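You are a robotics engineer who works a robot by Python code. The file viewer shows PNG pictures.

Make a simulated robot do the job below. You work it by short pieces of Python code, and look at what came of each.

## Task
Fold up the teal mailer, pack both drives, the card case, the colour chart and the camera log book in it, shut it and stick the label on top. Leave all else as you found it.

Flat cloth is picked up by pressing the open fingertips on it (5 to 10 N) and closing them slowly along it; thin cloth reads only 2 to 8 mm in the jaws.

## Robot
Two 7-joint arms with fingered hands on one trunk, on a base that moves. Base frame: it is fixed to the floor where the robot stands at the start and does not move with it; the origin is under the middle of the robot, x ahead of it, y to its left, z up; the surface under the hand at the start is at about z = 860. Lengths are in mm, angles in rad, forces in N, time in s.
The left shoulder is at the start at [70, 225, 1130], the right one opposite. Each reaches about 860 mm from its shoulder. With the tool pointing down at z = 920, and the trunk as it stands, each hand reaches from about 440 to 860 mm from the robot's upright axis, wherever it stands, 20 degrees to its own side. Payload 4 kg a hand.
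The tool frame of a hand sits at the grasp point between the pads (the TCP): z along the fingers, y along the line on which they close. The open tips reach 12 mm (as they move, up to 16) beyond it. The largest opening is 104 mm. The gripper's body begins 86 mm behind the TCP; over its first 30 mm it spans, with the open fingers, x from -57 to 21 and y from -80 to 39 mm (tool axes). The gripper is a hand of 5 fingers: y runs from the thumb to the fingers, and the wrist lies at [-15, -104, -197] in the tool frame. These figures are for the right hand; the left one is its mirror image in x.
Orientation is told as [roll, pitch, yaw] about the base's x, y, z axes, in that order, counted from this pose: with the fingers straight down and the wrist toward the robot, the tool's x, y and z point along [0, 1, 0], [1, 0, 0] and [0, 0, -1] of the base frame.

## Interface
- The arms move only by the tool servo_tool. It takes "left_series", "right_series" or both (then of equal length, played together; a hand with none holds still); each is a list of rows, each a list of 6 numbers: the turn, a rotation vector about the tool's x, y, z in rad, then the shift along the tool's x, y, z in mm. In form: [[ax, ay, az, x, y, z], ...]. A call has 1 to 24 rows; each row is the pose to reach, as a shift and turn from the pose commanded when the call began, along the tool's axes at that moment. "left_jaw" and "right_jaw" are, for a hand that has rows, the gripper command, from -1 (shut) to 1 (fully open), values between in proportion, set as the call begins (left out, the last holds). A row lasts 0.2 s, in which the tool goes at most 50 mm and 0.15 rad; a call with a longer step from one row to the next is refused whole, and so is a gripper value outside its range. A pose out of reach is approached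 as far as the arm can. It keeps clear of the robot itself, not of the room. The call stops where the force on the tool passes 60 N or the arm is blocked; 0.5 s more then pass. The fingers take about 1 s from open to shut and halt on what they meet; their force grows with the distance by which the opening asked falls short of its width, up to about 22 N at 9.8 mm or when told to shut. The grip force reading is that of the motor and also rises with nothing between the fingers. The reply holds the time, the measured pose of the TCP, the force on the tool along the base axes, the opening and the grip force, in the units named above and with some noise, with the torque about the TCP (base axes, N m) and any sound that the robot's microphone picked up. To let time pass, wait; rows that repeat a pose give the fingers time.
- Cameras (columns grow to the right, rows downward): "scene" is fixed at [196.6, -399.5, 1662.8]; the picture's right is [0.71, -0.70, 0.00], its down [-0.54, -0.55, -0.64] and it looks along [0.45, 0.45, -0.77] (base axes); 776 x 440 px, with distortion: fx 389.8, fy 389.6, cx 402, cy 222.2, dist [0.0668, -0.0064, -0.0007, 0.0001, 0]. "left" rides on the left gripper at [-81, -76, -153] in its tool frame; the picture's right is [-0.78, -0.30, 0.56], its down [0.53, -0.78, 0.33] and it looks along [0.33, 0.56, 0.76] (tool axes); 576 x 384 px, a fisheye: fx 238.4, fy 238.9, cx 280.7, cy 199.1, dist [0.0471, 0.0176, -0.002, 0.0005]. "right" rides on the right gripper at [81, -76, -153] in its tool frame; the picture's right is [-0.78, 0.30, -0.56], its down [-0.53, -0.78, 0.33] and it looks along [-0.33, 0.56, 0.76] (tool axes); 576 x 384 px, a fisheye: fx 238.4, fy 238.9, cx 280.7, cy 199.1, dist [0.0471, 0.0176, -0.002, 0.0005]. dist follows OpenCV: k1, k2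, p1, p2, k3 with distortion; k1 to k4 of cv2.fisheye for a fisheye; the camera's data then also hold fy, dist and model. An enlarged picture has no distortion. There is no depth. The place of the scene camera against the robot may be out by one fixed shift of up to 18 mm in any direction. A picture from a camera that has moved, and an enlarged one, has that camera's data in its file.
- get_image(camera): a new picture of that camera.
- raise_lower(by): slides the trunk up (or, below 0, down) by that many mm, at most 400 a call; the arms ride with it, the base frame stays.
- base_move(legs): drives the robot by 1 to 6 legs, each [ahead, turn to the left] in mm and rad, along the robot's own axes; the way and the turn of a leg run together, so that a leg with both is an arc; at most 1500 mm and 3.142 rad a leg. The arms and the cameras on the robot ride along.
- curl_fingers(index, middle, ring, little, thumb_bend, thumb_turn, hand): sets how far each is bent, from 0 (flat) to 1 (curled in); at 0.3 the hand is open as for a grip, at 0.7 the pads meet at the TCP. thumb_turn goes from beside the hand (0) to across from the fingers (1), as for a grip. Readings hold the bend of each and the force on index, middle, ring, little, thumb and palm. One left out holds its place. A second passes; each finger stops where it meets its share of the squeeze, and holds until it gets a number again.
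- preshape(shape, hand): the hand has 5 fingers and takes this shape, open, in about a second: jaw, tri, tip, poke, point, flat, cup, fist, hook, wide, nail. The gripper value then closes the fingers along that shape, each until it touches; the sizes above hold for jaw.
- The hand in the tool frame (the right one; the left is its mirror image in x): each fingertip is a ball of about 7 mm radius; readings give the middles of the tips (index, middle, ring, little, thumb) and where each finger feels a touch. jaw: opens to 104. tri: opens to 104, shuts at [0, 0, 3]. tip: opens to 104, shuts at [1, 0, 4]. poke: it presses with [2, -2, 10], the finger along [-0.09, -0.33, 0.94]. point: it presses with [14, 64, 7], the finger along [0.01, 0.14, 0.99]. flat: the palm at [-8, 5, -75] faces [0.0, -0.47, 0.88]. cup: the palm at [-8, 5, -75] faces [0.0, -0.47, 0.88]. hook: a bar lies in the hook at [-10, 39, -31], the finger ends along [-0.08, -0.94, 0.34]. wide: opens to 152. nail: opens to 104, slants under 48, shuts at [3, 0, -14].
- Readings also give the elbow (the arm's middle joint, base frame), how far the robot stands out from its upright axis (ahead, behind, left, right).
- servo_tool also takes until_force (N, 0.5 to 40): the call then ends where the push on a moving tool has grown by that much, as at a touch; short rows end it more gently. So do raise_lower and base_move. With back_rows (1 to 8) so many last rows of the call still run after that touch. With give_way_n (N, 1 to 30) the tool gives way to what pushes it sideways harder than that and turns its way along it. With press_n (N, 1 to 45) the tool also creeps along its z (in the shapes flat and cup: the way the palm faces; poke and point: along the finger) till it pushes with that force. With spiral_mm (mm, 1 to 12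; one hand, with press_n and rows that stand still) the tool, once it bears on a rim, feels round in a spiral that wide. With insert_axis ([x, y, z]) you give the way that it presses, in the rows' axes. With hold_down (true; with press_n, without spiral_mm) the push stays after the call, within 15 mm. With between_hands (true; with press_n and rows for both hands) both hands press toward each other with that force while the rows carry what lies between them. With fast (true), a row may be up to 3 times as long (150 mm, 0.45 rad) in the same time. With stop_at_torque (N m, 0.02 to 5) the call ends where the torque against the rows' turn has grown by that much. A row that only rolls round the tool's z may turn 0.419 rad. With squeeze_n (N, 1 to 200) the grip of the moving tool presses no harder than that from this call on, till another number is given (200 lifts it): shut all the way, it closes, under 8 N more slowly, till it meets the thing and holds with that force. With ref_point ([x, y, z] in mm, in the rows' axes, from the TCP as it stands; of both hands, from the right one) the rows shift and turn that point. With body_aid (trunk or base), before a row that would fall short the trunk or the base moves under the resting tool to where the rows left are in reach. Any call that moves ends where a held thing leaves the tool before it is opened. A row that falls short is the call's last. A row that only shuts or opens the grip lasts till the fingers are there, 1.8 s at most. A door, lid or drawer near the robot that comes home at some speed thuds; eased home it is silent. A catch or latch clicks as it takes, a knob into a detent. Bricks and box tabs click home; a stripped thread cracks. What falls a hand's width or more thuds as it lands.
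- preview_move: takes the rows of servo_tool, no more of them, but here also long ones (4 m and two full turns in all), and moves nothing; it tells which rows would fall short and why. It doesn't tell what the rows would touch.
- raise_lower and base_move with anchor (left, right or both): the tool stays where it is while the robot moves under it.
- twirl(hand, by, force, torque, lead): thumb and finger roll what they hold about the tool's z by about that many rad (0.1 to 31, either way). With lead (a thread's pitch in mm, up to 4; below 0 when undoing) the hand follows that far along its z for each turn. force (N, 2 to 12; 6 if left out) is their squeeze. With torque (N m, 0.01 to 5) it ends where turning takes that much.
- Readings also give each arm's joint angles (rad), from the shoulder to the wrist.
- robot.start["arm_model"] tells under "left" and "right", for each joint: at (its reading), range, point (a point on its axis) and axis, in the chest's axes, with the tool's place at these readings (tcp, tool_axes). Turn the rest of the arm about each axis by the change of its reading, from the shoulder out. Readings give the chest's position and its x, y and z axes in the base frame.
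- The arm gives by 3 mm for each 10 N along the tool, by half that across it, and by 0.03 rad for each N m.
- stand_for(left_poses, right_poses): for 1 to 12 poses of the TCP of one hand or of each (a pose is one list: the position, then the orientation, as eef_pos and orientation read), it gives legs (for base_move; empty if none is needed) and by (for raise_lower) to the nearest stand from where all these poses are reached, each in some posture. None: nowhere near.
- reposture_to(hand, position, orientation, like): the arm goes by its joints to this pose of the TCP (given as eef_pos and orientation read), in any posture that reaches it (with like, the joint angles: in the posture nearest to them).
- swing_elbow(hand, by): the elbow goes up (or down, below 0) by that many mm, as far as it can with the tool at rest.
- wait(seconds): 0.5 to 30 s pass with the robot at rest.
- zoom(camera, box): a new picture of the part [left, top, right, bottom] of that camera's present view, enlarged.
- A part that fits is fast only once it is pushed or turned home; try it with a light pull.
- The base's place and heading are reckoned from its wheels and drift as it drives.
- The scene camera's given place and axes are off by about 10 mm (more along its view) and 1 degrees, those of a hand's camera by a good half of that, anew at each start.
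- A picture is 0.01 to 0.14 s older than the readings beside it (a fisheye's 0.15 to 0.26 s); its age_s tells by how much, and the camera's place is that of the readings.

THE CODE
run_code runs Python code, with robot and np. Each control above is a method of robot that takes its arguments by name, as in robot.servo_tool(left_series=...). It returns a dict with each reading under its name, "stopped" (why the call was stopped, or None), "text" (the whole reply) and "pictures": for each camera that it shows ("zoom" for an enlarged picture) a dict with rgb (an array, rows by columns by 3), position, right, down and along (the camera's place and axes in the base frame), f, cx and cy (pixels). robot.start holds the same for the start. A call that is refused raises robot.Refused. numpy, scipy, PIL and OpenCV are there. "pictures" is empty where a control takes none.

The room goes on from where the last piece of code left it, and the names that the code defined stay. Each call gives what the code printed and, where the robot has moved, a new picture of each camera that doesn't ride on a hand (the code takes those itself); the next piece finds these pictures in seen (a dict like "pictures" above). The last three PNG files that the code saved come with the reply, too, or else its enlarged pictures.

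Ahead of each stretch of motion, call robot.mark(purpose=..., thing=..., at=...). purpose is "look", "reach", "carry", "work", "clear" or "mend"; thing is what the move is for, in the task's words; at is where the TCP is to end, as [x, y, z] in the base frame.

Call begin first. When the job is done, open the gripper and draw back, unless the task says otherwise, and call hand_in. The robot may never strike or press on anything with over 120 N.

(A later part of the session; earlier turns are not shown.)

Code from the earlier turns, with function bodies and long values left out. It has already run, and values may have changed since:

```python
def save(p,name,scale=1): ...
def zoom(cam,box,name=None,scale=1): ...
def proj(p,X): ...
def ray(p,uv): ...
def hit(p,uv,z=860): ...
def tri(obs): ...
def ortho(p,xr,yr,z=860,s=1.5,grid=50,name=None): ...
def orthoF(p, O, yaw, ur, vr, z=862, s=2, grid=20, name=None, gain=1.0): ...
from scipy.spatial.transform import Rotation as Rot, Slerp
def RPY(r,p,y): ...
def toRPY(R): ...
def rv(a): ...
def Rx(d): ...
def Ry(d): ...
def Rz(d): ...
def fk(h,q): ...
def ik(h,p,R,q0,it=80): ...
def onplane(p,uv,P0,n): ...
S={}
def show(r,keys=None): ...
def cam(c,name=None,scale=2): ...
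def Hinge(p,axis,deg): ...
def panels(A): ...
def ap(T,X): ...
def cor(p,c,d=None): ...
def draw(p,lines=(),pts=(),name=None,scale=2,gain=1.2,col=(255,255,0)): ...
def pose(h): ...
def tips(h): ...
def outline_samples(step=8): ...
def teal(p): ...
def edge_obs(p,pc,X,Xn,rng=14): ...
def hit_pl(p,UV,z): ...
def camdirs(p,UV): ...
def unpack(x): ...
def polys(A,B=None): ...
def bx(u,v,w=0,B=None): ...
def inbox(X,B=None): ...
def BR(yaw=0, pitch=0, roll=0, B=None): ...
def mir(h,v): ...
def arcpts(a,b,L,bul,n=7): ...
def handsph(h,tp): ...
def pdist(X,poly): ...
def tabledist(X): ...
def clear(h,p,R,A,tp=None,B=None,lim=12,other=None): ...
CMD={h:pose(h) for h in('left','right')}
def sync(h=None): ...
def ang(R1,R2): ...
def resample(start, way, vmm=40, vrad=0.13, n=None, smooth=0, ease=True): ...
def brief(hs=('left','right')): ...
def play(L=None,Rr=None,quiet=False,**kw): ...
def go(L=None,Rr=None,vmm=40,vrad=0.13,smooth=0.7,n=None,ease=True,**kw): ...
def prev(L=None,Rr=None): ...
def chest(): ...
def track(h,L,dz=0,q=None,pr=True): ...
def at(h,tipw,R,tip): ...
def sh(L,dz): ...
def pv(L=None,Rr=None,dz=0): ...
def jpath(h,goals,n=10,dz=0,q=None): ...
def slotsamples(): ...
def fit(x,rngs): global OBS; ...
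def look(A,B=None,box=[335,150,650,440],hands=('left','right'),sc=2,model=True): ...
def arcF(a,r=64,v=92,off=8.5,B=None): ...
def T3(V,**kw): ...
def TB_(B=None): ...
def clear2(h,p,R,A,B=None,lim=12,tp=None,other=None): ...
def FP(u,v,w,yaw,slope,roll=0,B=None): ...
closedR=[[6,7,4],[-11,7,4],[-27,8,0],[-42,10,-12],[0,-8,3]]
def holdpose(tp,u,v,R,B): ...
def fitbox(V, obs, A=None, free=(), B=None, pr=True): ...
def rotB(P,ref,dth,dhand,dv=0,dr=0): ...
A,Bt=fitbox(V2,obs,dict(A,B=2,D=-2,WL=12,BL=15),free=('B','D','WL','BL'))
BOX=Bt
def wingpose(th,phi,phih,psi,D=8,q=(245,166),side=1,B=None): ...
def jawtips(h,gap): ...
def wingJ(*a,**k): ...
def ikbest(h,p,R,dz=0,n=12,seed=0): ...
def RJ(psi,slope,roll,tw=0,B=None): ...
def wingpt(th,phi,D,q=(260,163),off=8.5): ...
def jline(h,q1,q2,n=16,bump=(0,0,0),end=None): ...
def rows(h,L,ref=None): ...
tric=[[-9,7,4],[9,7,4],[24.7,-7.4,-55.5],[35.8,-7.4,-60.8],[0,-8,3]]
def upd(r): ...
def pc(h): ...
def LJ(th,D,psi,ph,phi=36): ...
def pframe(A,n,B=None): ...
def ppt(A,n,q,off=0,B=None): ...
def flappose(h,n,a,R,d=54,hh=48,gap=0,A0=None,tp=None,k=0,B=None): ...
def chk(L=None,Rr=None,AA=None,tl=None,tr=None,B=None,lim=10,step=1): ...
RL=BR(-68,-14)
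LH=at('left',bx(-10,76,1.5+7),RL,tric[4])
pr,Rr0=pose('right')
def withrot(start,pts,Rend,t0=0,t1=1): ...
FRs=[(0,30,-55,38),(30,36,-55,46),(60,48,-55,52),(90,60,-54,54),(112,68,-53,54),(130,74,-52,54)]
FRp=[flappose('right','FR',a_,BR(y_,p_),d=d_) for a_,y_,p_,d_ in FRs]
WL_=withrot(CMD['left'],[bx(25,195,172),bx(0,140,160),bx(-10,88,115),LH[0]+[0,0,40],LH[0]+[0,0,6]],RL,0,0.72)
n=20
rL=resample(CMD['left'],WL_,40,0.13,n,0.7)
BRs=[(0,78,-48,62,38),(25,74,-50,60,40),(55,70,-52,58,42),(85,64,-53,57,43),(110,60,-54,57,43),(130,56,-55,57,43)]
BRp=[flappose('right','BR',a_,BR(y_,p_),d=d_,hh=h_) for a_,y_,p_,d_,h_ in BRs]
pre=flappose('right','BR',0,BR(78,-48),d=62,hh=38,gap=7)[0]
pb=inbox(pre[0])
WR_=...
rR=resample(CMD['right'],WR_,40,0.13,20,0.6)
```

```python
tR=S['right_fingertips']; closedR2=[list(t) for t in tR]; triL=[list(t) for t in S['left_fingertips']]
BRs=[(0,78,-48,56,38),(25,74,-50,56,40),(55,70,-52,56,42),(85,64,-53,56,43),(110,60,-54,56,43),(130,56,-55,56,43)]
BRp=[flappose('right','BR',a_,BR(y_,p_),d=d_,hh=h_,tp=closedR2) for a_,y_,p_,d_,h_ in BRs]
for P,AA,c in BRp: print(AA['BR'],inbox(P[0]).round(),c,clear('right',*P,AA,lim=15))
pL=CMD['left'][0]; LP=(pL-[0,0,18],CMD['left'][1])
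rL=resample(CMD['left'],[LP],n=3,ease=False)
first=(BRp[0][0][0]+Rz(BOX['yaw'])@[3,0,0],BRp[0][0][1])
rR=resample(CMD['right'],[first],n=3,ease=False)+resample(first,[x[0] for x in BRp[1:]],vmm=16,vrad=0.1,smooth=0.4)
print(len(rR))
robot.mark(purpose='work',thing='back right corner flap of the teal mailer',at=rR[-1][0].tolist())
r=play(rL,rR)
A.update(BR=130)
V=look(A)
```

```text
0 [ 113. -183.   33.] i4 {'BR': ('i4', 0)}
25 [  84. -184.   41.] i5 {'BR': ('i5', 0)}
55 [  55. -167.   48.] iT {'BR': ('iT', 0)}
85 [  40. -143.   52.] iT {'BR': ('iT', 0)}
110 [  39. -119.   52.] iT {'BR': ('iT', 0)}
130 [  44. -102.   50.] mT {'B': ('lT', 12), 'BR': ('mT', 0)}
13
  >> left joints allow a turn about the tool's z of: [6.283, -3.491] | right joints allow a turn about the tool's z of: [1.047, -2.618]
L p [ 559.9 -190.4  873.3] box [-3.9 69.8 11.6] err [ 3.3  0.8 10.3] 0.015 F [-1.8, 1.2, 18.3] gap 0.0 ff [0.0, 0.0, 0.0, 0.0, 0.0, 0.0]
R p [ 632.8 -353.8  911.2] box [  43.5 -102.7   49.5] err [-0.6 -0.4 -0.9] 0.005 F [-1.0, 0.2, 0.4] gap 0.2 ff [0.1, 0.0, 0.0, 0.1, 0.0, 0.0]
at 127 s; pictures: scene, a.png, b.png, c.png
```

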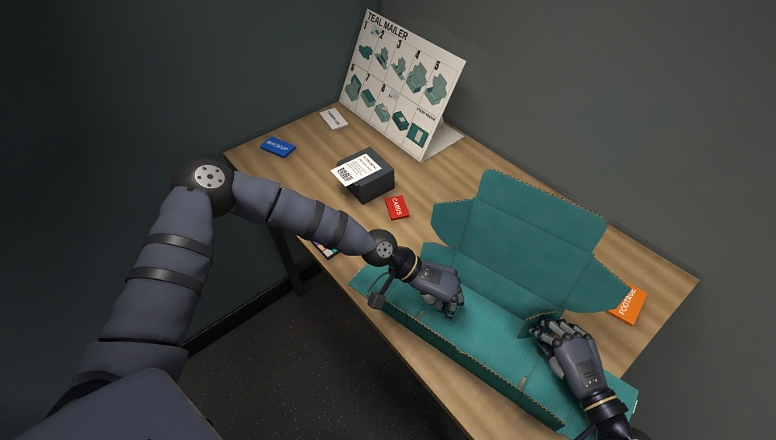

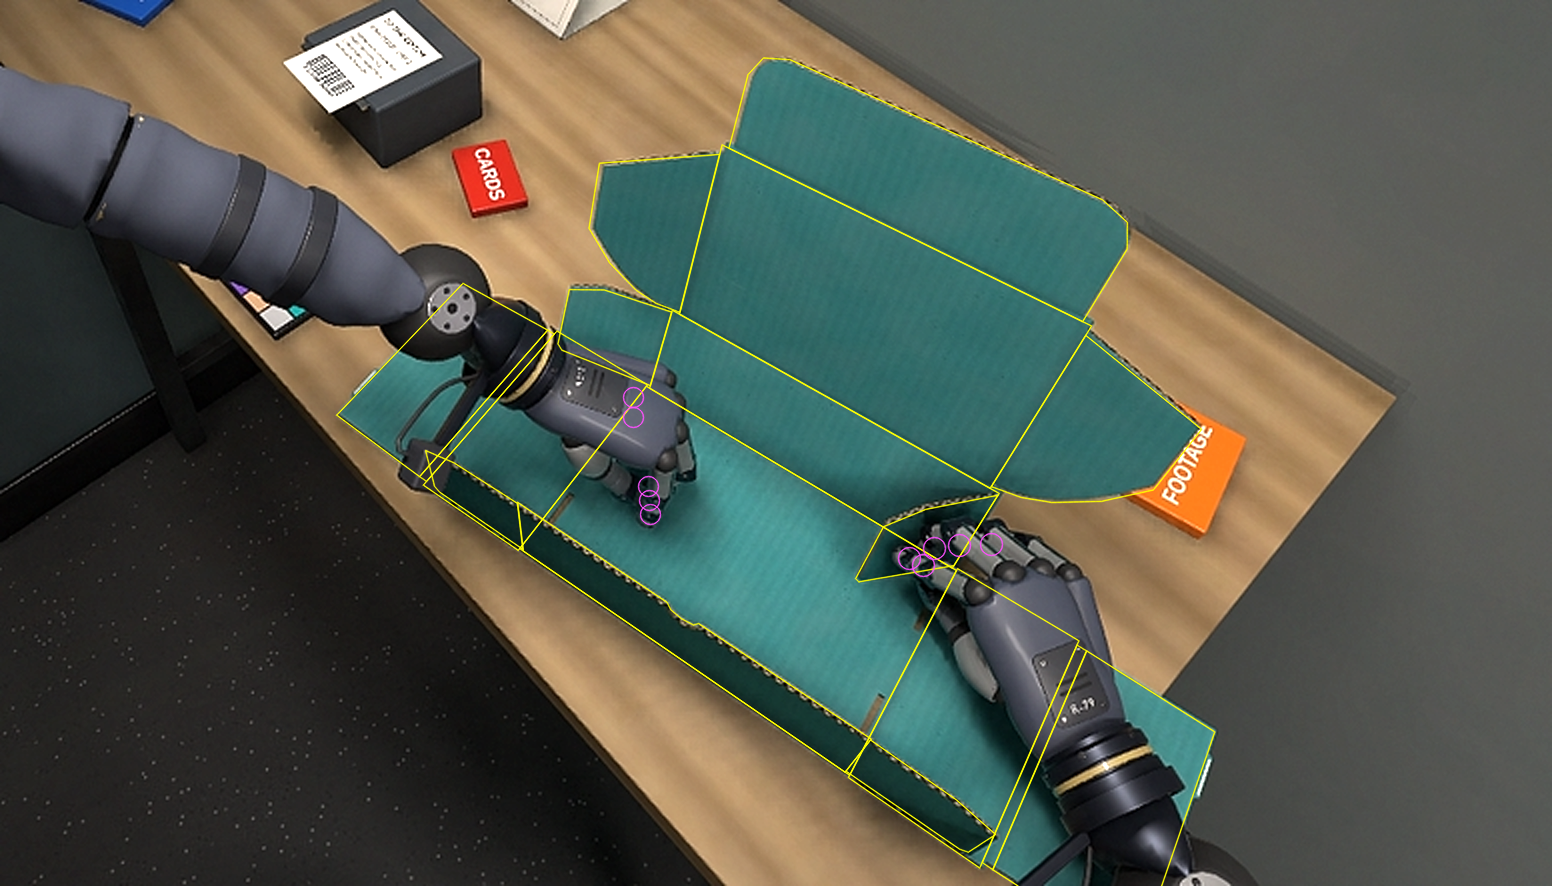

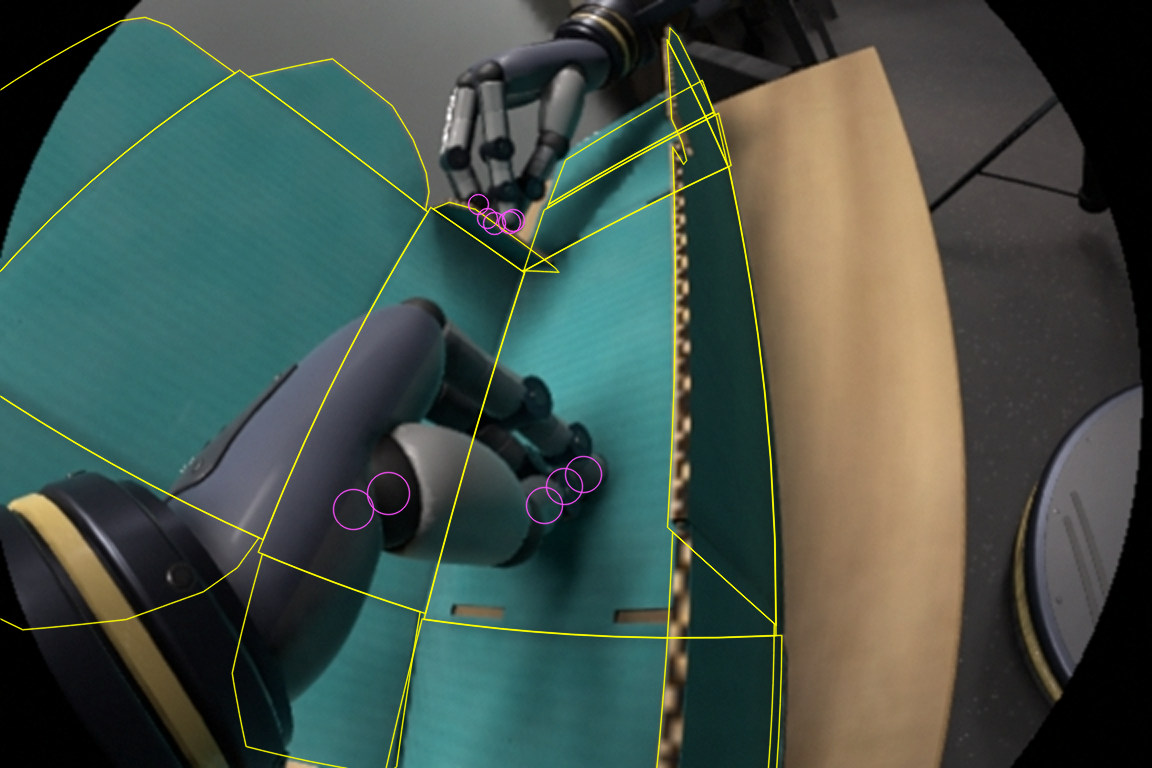

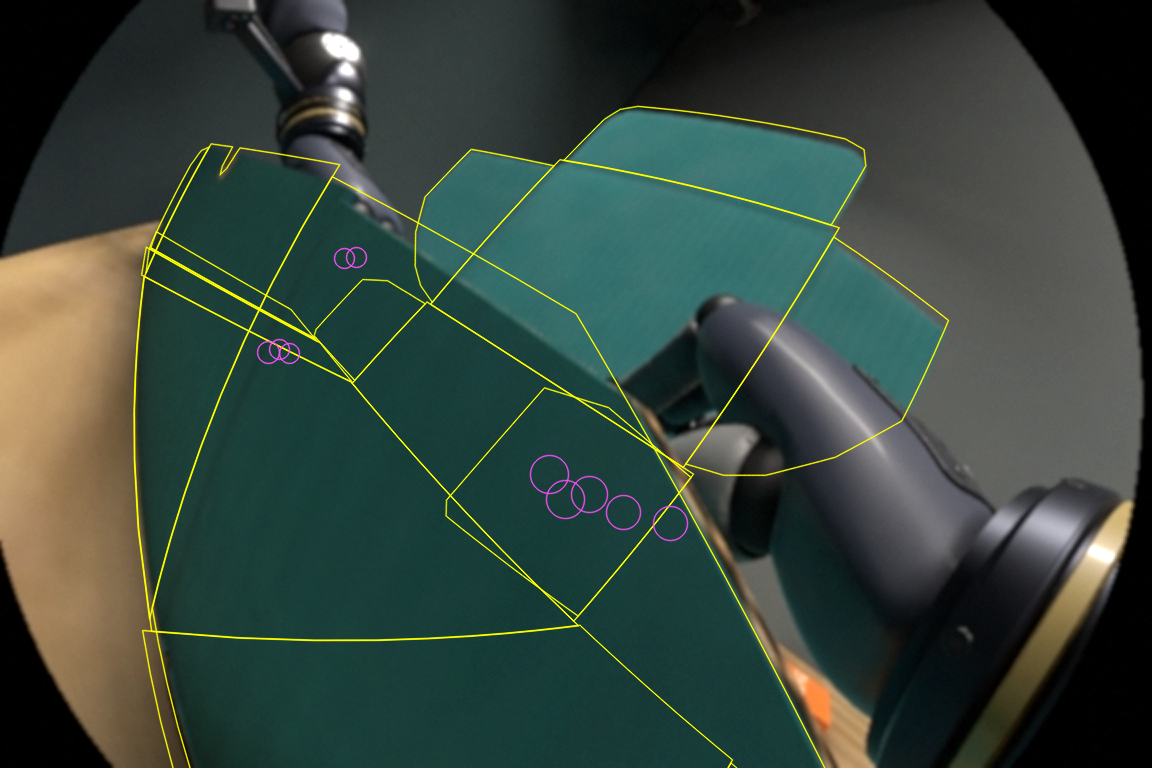

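```python
A.update(BR=100,B=78)
FRs=[(0,40,-55,40),(28,44,-55,47),(58,52,-55,52),(88,62,-54,54),(110,69,-53,54),(128,74,-52,54)]
FRp=[flappose('right','FR',a_,BR(y_,p_),d=d_,hh=46,tp=closedR2) for a_,y_,p_,d_ in FRs]
for P,AA,c in FRp: print(AA['FR'],inbox(P[0]).round(),c,clear('right',*P,AA,other=pose('left')))
pre=flappose('right','FR',0,BR(40,-55),d=40,hh=46,gap=6,tp=closedR2)[0]; pb=inbox(pre[0]); print(pb)
WR_=withrot(CMD['right'],[bx(22,-150,50),bx(-25,-215,48),bx(-85,-232,45),bx(pb[0]-4,-215,42),pre[0]],pre[1],0.2,0.95)
rR=resample(CMD['right'],WR_,36,0.13,None,0.5); print(len(rR))
chk(None,rR,lim=14)
pv(None,rR+resample(pre,[x[0] for x in FRp],vmm=20,vrad=0.1,smooth=0.4))
track('right',rR[::2]+[pre]+[x[0] for x in FRp]);
```

```text
0 [-114. -169.   42.] r7 {'FR': ('r7', 0)}
28 [ -77. -178.   45.] m7 {'FR': ('m7', 0)}
58 [ -45. -164.   48.] iT {'FR': ('iT', 0)}
88 [ -30. -140.   50.] iT {'FR': ('iT', 0)}
110 [ -29. -119.   50.] iT {'FR': ('iT', 0)}
128 [ -34. -103.   49.] iT {'FR': ('iT', 0), 'BR': ('lT', 9)}
[-119.92 -169.43   41.33]
9
0 [('R', [37.0, -118.0, 50.0], {'BR': ('iT', -7)})]
5 [('R', [-84.0, -227.0, 45.0], {'FR': ('iT', 12)})]
7 [('R', [-121.0, -187.0, 42.0], {'FR': ('r7', 10)})]
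8 [('R', [-120.0, -169.0, 41.0], {'FR': ('lT', 6)})]
every row is in reach
  q [ 0.23  0.43  0.02  1.72  1.76 -0.93 -1.12] e 0 0.00 margin 0.80 elbow [ 158. -362.  842.] wrist [ 454. -357.  938.]
  q [ 0.1   0.42  0.24  1.8   1.79 -1.06 -1.13] e 0 0.00 margin 0.72 elbow [ 118. -364.  833.] wrist [ 407. -411.  937.]
  q [-0.1   0.39  0.44  1.94  1.81 -1.09 -1.12] e 0 0.00 margin 0.57 elbow [  59. -358.  827.] wrist [ 338. -439.  935.]
  q [-0.33  0.28  0.55  2.17  1.8  -1.04 -1.12] e 0 0.00 margin 0.35 elbow [ -16. -325.  826.] wrist [ 261. -417.  931.]
  q [-0.43  0.28  0.4   2.29  1.68 -0.82 -1.09] e 0 0.00 margin 0.22 elbow [ -45. -322.  835.] wrist [ 248. -362.  930.]
  q [-0.43  0.28  0.39  2.29  1.68 -0.81 -1.09] e 0 0.00 margin 0.22 elbow [ -45. -323.  836.] wrist [ 248. -362.  930.]
  q [-0.41  0.29  0.38  2.28  1.68 -0.8  -1.08] e 0 0.00 margin 0.23 elbow [ -39. -327.  835.] wrist [ 254. -362.  931.]
  q [-0.25  0.35  0.36  2.14  1.71 -0.88 -1.06] e 0 0.00 margin 0.37 elbow [  12. -346.  827.] wrist [ 301. -383.  934.]
  q [-0.07  0.4   0.28  1.98  1.77 -0.99 -1.09] e 0 0.00 margin 0.53 elbow [  68. -360.  827.] wrist [ 357. -391.  937.]
  q [ 0.09  0.44  0.17  1.85  1.83 -1.11 -1.12] e 0 0.00 margin 0.67 elbow [ 115. -370.  836.] wrist [ 407. -387.  942.]
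  q [ 0.18  0.46  0.08  1.78  1.87 -1.18 -1.14] e 0 0.00 margin 0.74 elbow [ 141. -374.  843.] wrist [ 434. -376.  946.]
  q [ 0.23  0.48  0.01  1.75  1.9  -1.22 -1.15] e 0 0.00 margin 0.77 elbow [ 155. -376.  848.] wrist [ 448. -364.  949.]
at 127 s; pictures: scene
```

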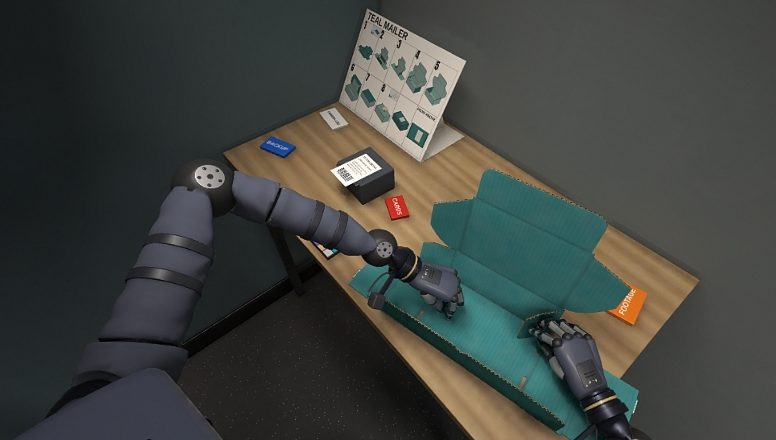

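```python
WR_=withrot(CMD['right'],[bx(22,-150,50),bx(-25,-218,48),bx(-85,-238,45),bx(pb[0]-6,-218,42),pre[0]],pre[1],0.2,0.95)
rR=resample(CMD['right'],WR_,34,0.13,None,0.5)
robot.mark(purpose='reach',thing='front right corner flap of the teal mailer',at=pre[0].tolist())
r=play(None,rR)
V=look(A)
```

```text
>> left_touch: [[-7.6, 3.3, 6.9], -, -, -, -] | right joints allow a turn about the tool's z of: [0.698, -3.316]
R p [ 480.4 -442.8  902.4] box [-120.5 -167.8   40.7] err [-0.8  1.5 -0.6] 0.006 F [-0.1, 0.3, -0.6] gap 0.2 ff [0.0, 0.1, 0.0, 0.1, 0.0, 0.0]
at 130 s; pictures: scene, a.png, b.png, c.png
```

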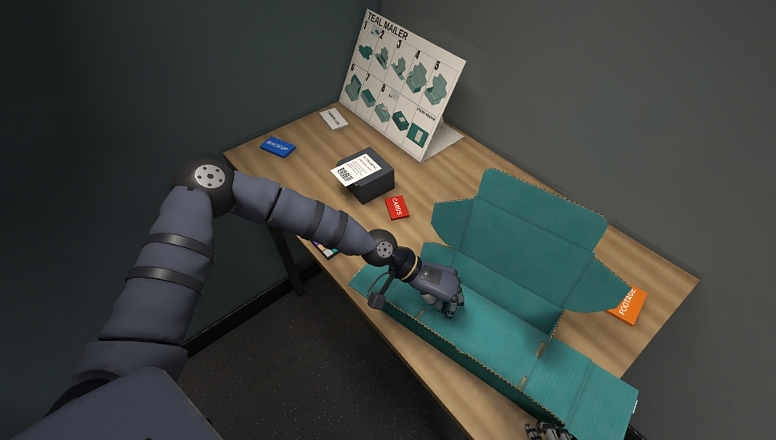

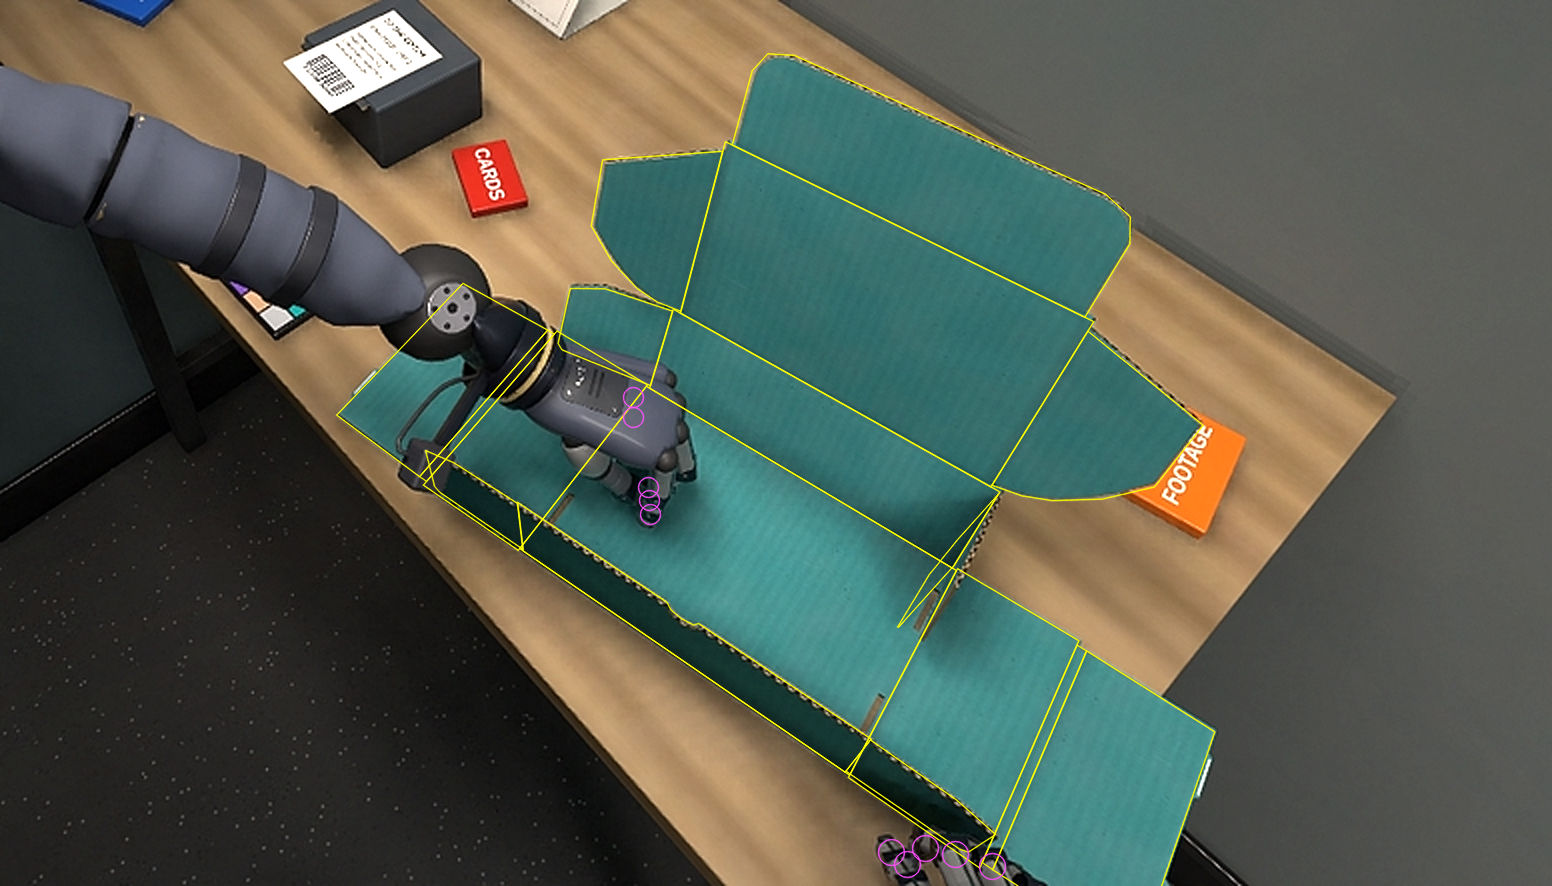

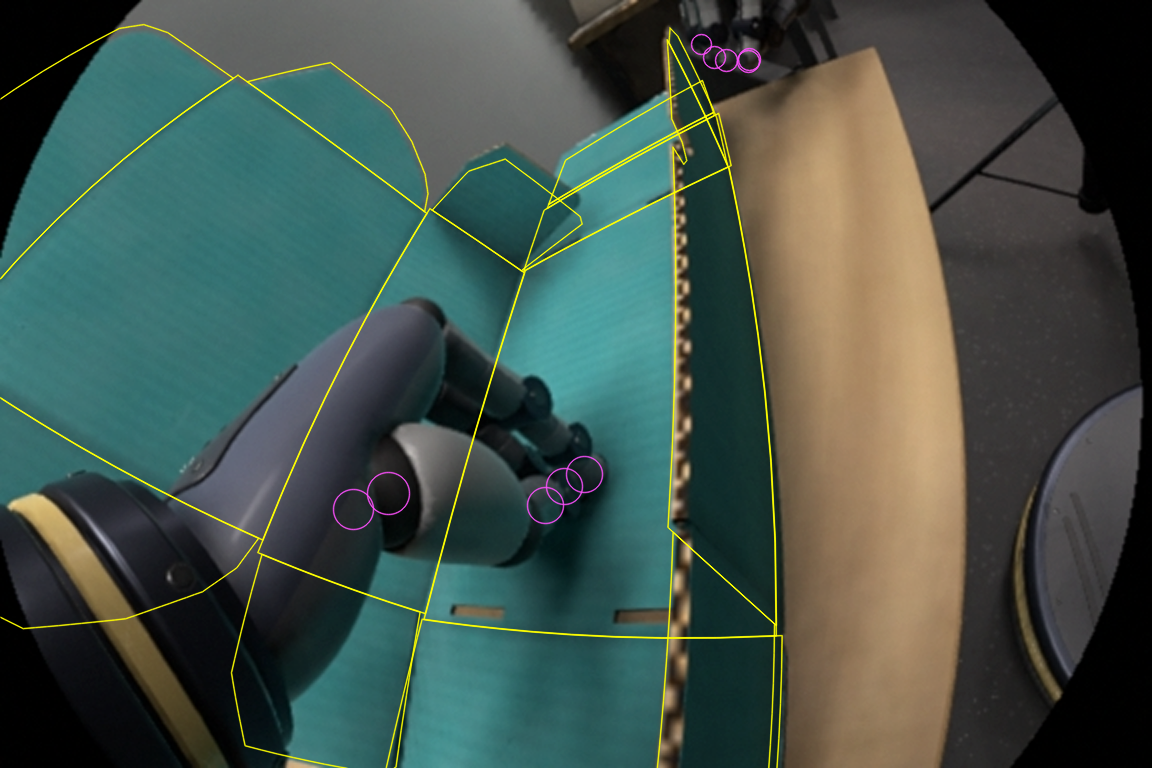

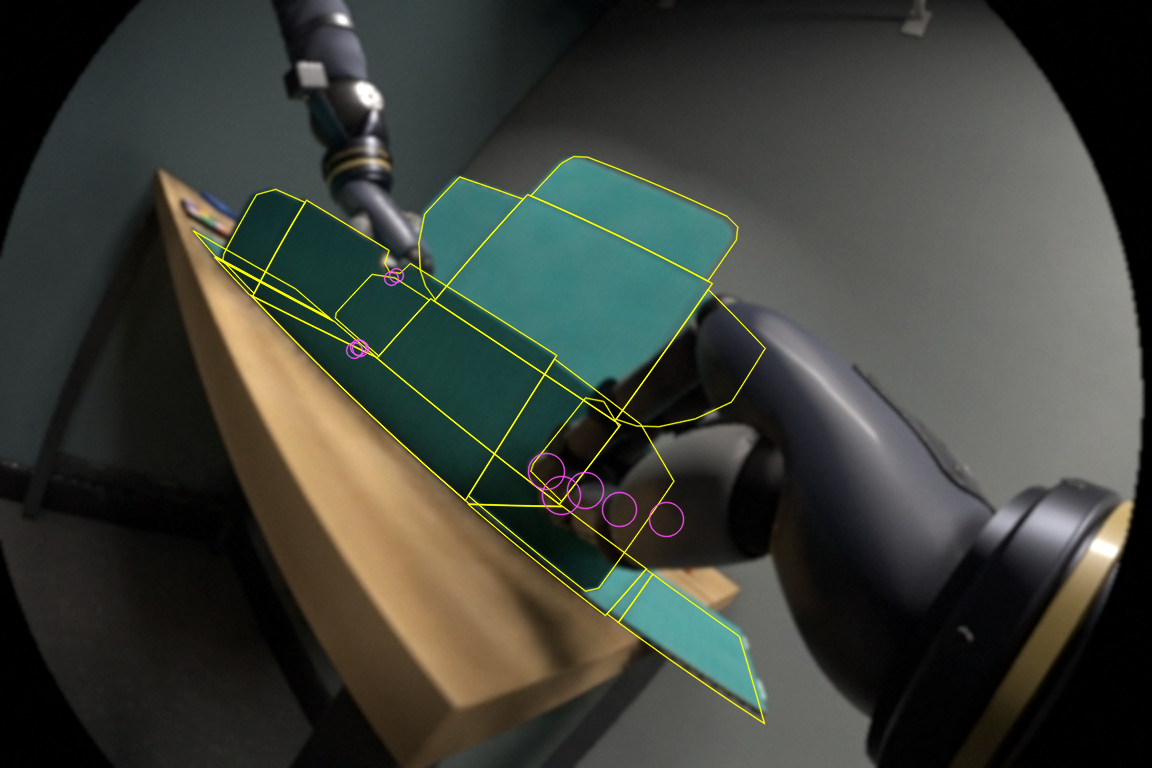

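```python
obs=[('left',(503,144),'BR',(150,-201)),('left',(579,200),'BR',(88,-199)),('scene',(1214,731),'IR',(78,-300.5)),('scene',(337,413),'IL',(-78,300.5)),('scene',(1094,320),'D',(330,-117)),('scene',(727,141),'D',(330,117)),('scene',(571,287),'BL',(150,201))]
a,b=fitbox(V,obs,A,free=('B','D','BR'))
A.update(BR=a['BR'])
FRs=[(0,40,-55,40),(28,44,-55,47),(58,52,-55,52),(88,62,-54,54),(114,70,-53,54),(139,78,-52,54)]
FRp=[flappose('right','FR',a_,BR(y_,p_),d=d_,hh=46,tp=closedR2) for a_,y_,p_,d_ in FRs]
for P,AA,c in FRp: print(AA['FR'],inbox(P[0]).round(),c,clear('right',*P,AA,other=pose('left')))
rR=resample(CMD['right'],[x[0] for x in FRp],vmm=17,vrad=0.1,smooth=0.4); print(len(rR))
robot.mark(purpose='work',thing='front right corner flap of the teal mailer',at=rR[-1][0].tolist())
r=play(None,rR)
A.update(FR=139)
V=look(A)
```

```text
{'x': 574.6, 'y': -258.8, 'yaw': 8.7, 'z': 861.7} {'F': 84.5, 'B': 74.7, 'D': 9.5, 'WL': 26.0, 'BL': 12.0, 'BR': 85.9} [0.4 0.8 0.3 1.1 0.1 0.7 2.4]
0 [-114. -169.   42.] r7 {'FR': ('r7', 0)}
28 [ -77. -178.   45.] m7 {'FR': ('m7', 0)}
58 [ -45. -164.   48.] iT {'FR': ('iT', 0)}
88 [ -30. -140.   50.] iT {'FR': ('iT', 0)}
114 [ -30. -115.   50.] iT {'FR': ('iT', 0), 'BR': ('lT', 4)}
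139 [-39. -94.  49.] iT {'FR': ('iT', 0), 'BR': ('l6', 11)}
11
  >> left_touch: [[-7.3, 3.4, 5.7], -, -, -, -] | right joints allow a turn about the tool's z of: [0.698, -2.269]
R p [ 550.3 -356.7  910.1] box [-38.5 -93.2  48.4] err [ 0.6  0.7 -0.5] 0.005 F [2.0, -1.5, 0.9] gap 0.2 ff [0.0, 0.0, 0.0, 0.1, 0.0, 0.0]
at 132 s; pictures: scene, a.png, b.png, c.png
```

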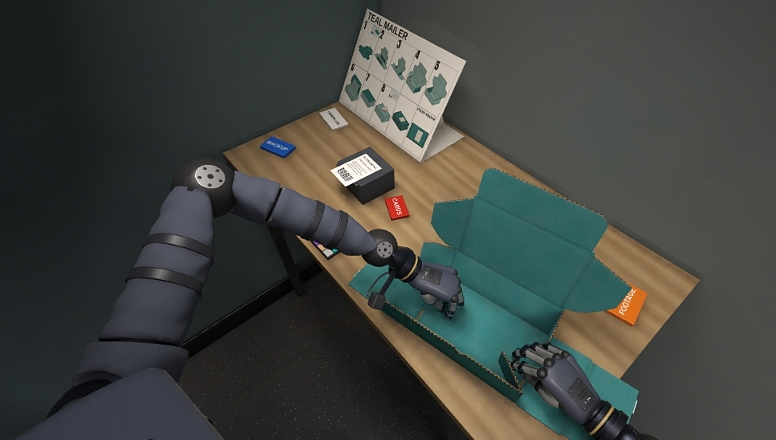

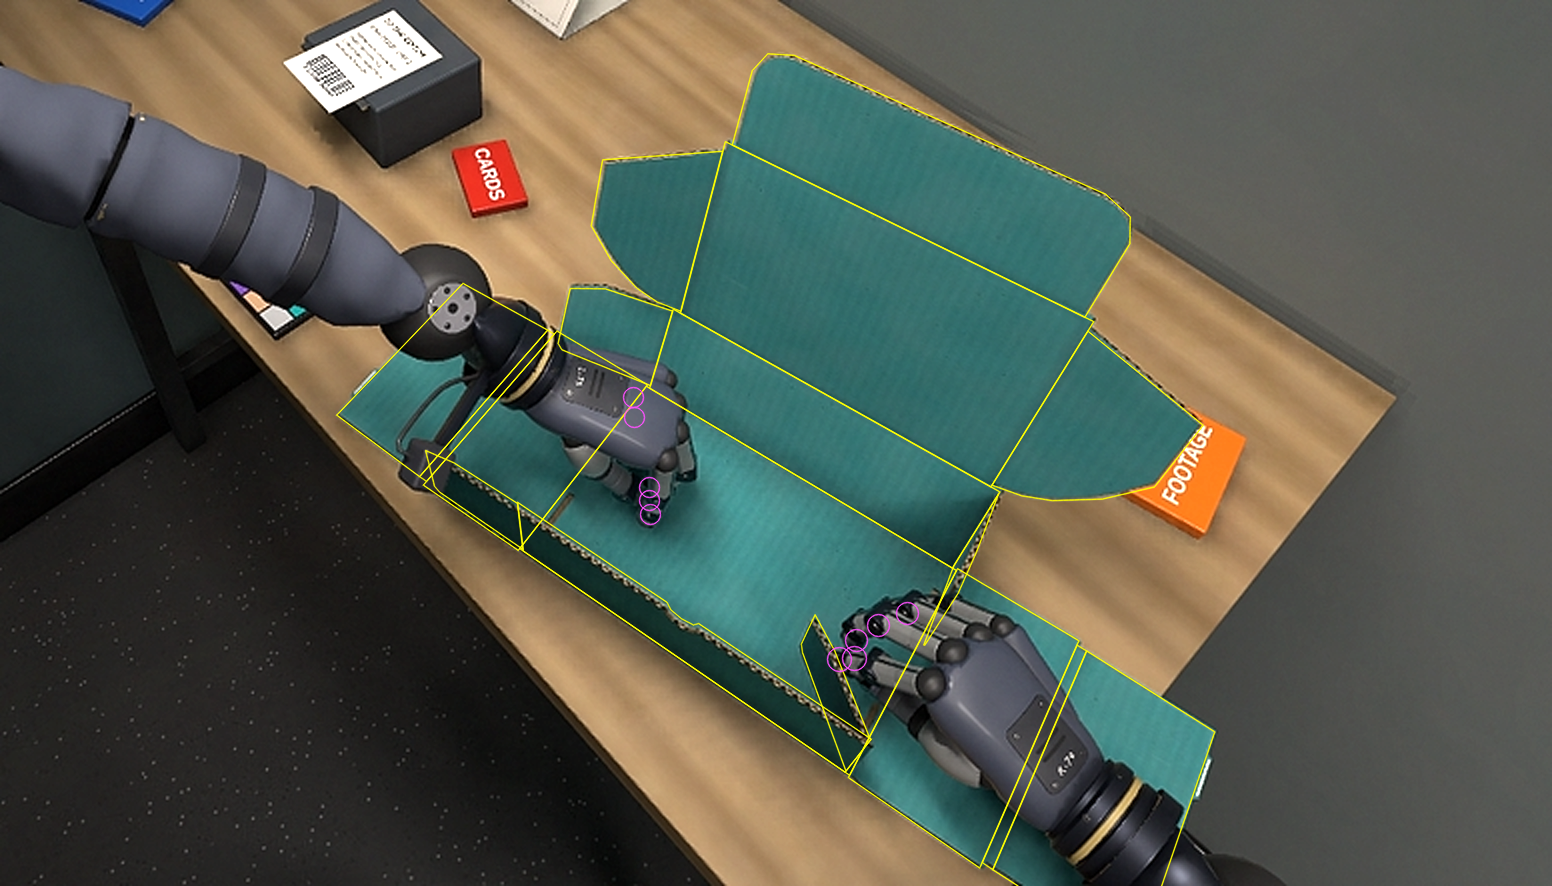

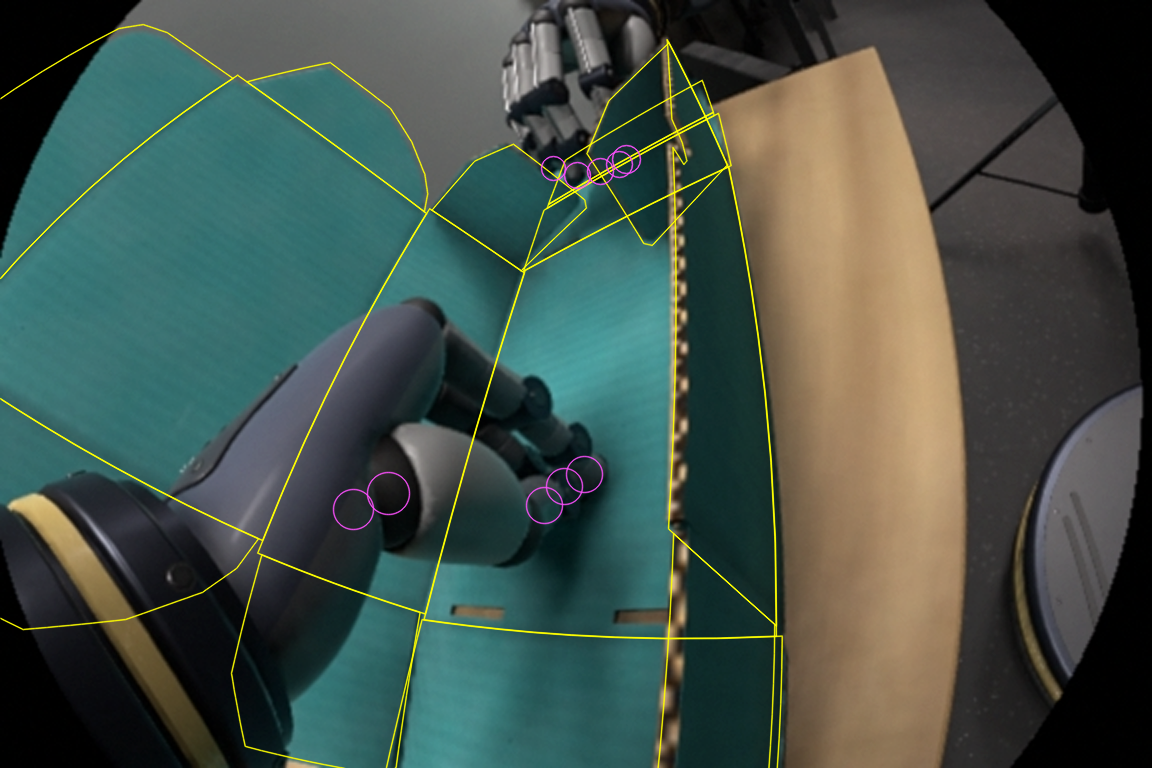

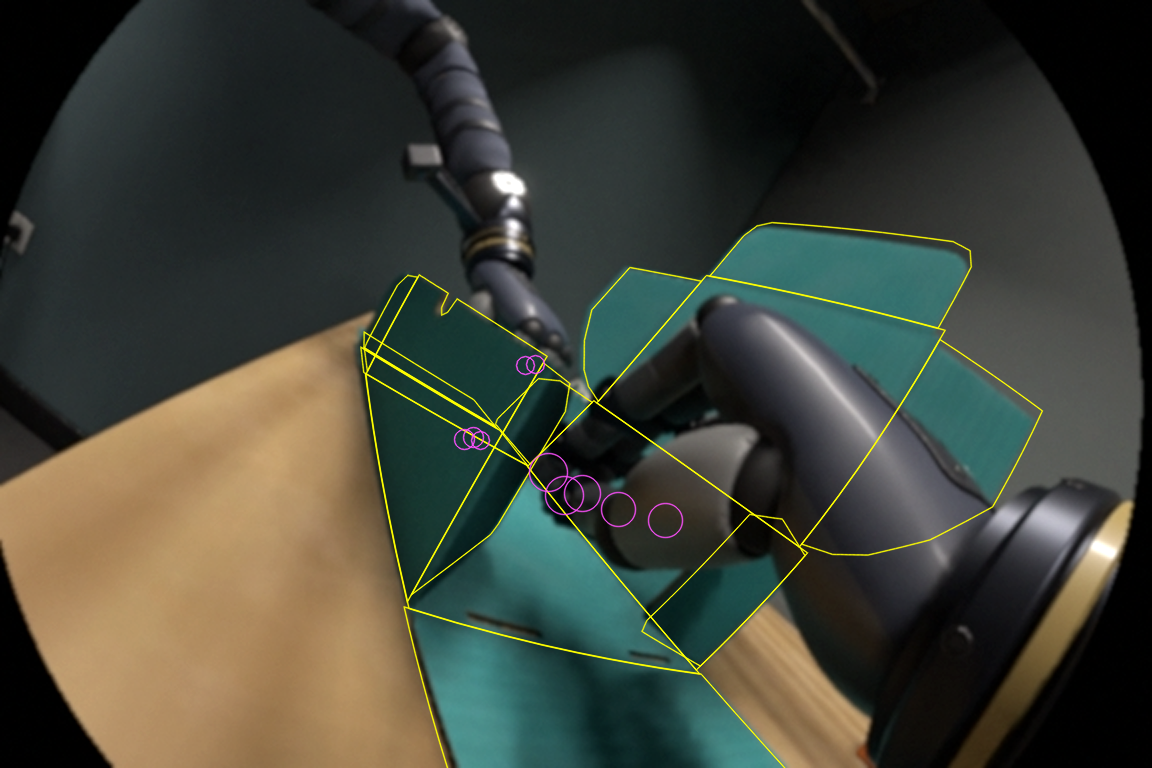

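```python
A.update(FR=93,B=75.5,D=8,BR=84)
def wallpose(h,O,I,R,tp,k=4,s=273.5,u=-10,gap=0,A0=None,B=None,sel='t'):
    side='R' if h=='right' else 'L'; sg=-1 if side=='R' else 1
    AA=dict(A0 or A); AA['O'+side]=O; AA['I'+side]=I
    X,M=ppt(AA,'I'+side,(u,sg*s),-8.5,B); p,_=at(h,X,R,tp[k])
    C,Rr,N=handsph(h,tp); idx=[i for i,n in enumerate(N) if n[0] in sel and n not in('palm','fl','wrist','cam')]; pl=polys(AA,B)['I'+side]
    for it in range(30):
        dd=(pdist(C[idx]@R.T+p,pl)-Rr[idx]-1.5); m=dd.min()
        if m>-0.3: break
        p=p+M[:,2]*m*0.8
    return (p-M[:,2]*gap,R),AA,N[idx[dd.argmin()]]
t64=jawtips('right',64)
WS=[(0,0,80,-60),(15,10,80,-58),(40,12,80,-54),(65,12,81,-48),(90,12,82,-42),(92,45,83,-34),(92,80,84,-27),(92,115,85,-20)]
Wp=[wallpose('right',O,I,BR(y_,p_),t64) for O,I,y_,p_ in WS]
for P,AA,c in Wp: print(AA['OR'],AA['IR'],inbox(P[0]).round(),inbox(P[0]+P[1]@t64[4]).round(),c,clear('right',*P,AA,tp=t64,other=pose('left'),lim=16))
C,Rr,N=handsph('right',t64)
for P,AA,c in Wp:
    dd=pdist(C@P[1].T+P[0],polys(AA)['IR'])-Rr; idx=[i for i,n in enumerate(N) if n[0]!='t']; i=idx[dd[idx].argmin()]; print(N[i],dd[i].round(),end='; ')
R1=Wp[0][0][1]; th0=inbox(Wp[0][0][0]+R1@t64[4]); print(th0)
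WR_=[(bx(-28,-150,56),BR(79,-53))]+[at('right',bx(*q),R1,t64[4]) for q in [(-14,-240,32),(-10,-308,20),(-10,-316,th0[2]+4),(-10,-300,th0[2]-5),(-10,th0[1],th0[2]-5)]]
rR=resample(CMD['right'],WR_,30,0.13,None,0.35); print(len(rR))
chk(None,rR,tr=t64,lim=9)
pv(None,rR); 
c,Rc=chest(); q=None
for P in rR[::2]+[rR[-1]]+[w[0] for w in Wp]:
    q=track('right',[P],q=q,pr=False); pts=fk('right',q)[2] if False else ik('right',Rc.T@(P[0]-c),Rc.T@P[1],q,5)[3]
    el,wr=Rc@pts[3]+c,Rc@pts[5]+c
    seg=np.array([el+(wr-el)*t for t in np.linspace(0,1,20)]); led=np.array([np.array([500,-653,800.])*(1-t)+np.array([650,-969,800.])*t for t in np.linspace(0,1,20)])
    print(np.round(q,2),el.round(),wr.round(),'led',np.linalg.norm(seg[:,None]-led[None],axis=-1).min().round())
```

```text
0 0 [  -7. -251.   19.] [ -10. -269.  -17.] t6 {'IR': ('t6', 0)}
15 10 [  -6. -245.   74.] [ -10. -264.   39.] tT {'IR': ('tT', 0)}
40 12 [  -6. -212.  130.] [ -10. -233.   96.] tT {'IR': ('tT', 0)}
65 12 [  -6. -157.  165.] [ -10. -182.  133.] tT {'IR': ('tT', 0)}
90 12 [ -6. -92. 174.] [ -10. -120.  145.] tT {'IR': ('tT', 0)}
92 45 [ -6. -52. 158.] [-10. -84. 133.] tT {'IR': ('tT', 0)}
92 80 [ -6. -29. 125.] [-10. -63. 105.] tT {'IR': ('tT', 0)}
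92 115 [ -7. -26.  86.] [-10. -62.  70.] tT {'IR': ('tT', 0), 'hand': ('iT', 'i1', 29)}
mT 44.0; mT 61.0; lT 51.0; lT 45.0; lT 43.0; mT 43.0; mT 51.0; mT 64.0; [  -9.82 -268.58  -16.91]
11
0 [('R', [-36.0, -108.0, 51.0], {'FR': ('tT', 3)})]
1 [('R', [-31.0, -136.0, 54.0], {'FR': ('iT', 2)})]
7 [('R', [-7.0, -293.0, 44.0], {'IR': ('tT', 9)})]
10 [('R', [-7.0, -251.0, 14.0], {'IR': ('t5', 5)})]
every row is in reach
[ 0.27  0.5  -0.01  1.68  1.96 -1.29 -1.19] [ 269. -657.  857.] [ 558. -591.  950.] led 131.0
[ 0.32  0.51  0.1   1.53  2.03 -1.45 -1.24] [ 282. -660.  865.] [ 581. -645.  950.] led 122.0
[ 0.4   0.52  0.19  1.32  2.1  -1.62 -1.3 ] [ 303. -660.  876.] [ 604. -700.  939.] led 117.0
[ 0.48  0.57  0.23  1.11  2.11 -1.76 -1.38] [ 319. -673.  896.] [ 618. -754.  928.] led 119.0
[ 0.51  0.57  0.22  0.93  2.07 -1.84 -1.51] [ 327. -671.  900.] [ 621. -770.  891.] led 93.0
[ 0.44  0.52  0.2   1.06  2.07 -1.75 -1.48] [ 313. -658.  882.] [ 615. -731.  884.] led 84.0
[ 0.44  0.52  0.2   1.06  2.07 -1.75 -1.48] [ 313. -658.  882.] [ 615. -731.  884.] led 84.0
[ 0.44  0.52  0.2   1.08  2.07 -1.75 -1.47] [ 313. -659.  883.] [ 615. -731.  889.] led 87.0
[ 0.45  0.57  0.19  1.24  2.1  -1.67 -1.3 ] [ 315. -670.  891.] [ 615. -725.  952.] led 130.0
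[ 0.5   0.6   0.13  1.44  2.08 -1.55 -1.12] [ 324. -677.  902.] [ 610. -690. 1023.] led 165.0
[ 0.59  0.63 -0.02  1.59  2.02 -1.43 -0.95] [ 344. -679.  921.] [ 606. -632. 1081.] led 185.0
[ 0.71  0.63 -0.23  1.68  1.92 -1.31 -0.82] [ 367. -671.  939.] [ 600. -561. 1112.] led 191.0
[ 0.82  0.64 -0.44  1.7   1.84 -1.25 -0.75] [ 386. -668.  961.] [ 597. -508. 1124.] led 198.0
[ 0.89  0.64 -0.61  1.69  1.78 -1.22 -0.72] [ 397. -663.  974.] [ 596. -470. 1115.] led 202.0
[ 0.93  0.65 -0.74  1.67  1.73 -1.22 -0.72] [ 402. -662.  982.] [ 597. -450. 1097.] led 206.0
at 132 s; pictures: scene
```

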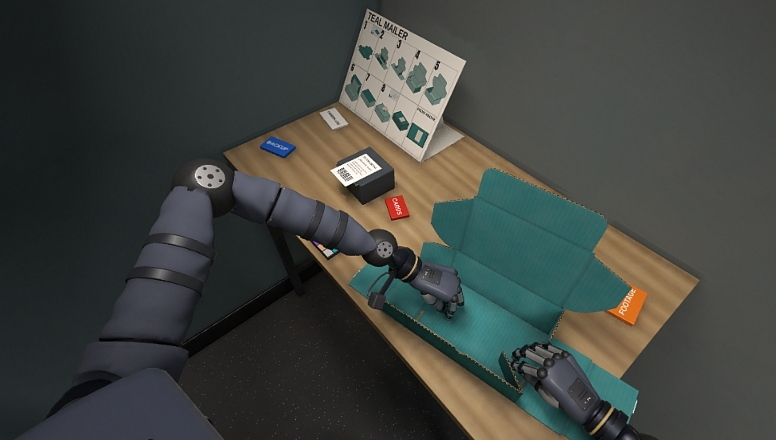

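```python
WS[0]=(0,0,80,-57); WS[1]=(15,10,80,-56)
Wp=[wallpose('right',O,I,BR(y_,p_),t64) for O,I,y_,p_ in WS]
R1=Wp[0][0][1]; th0=inbox(Wp[0][0][0]+R1@t64[4]); print(th0)
WR_=[(bx(-26,-150,62),BR(79,-53))]+[at('right',bx(*q),R1,t64[4]) for q in [(-14,-240,36),(-10,-310,24),(-10,-319,th0[2]+4),(-10,-300,th0[2]-4),(-10,th0[1],th0[2]-4)]]
rR=resample(CMD['right'],WR_,28,0.13,None,0.35); print(len(rR))
robot.mark(purpose='reach',thing='right side wall of the teal mailer',at=rR[-1][0].tolist())
r=play(None,rR,right_jaw=64/52-1)
print(S['right_fingertips'])
V=look(A)
```

```text
[  -9.82 -268.58  -18.26]
12
  >> left_touch: [[-8.4, 2.7, 7.3], -, -, -, -] | right joints allow a turn about the tool's z of: [1.396, -1.396]
R p [ 605.4 -505.   873.9] box [  -6.3 -248.1   12.2] err [ 0.1  1.  -0.4] 0.009 F [0.4, 0.8, -0.5] gap 64.4 ff [0.0, 0.0, 0.0, 0.0, 0.3, 0.0]
[[5.7, 38.4, 4.6], [-10.8, 39.5, 3.9], [-28.1, 39.9, -0.2], [-42.1, 41.1, -11.9], [-0.5, -40.3, 3.5]]
at 136 s; pictures: scene, a.png, b.png, c.png
```

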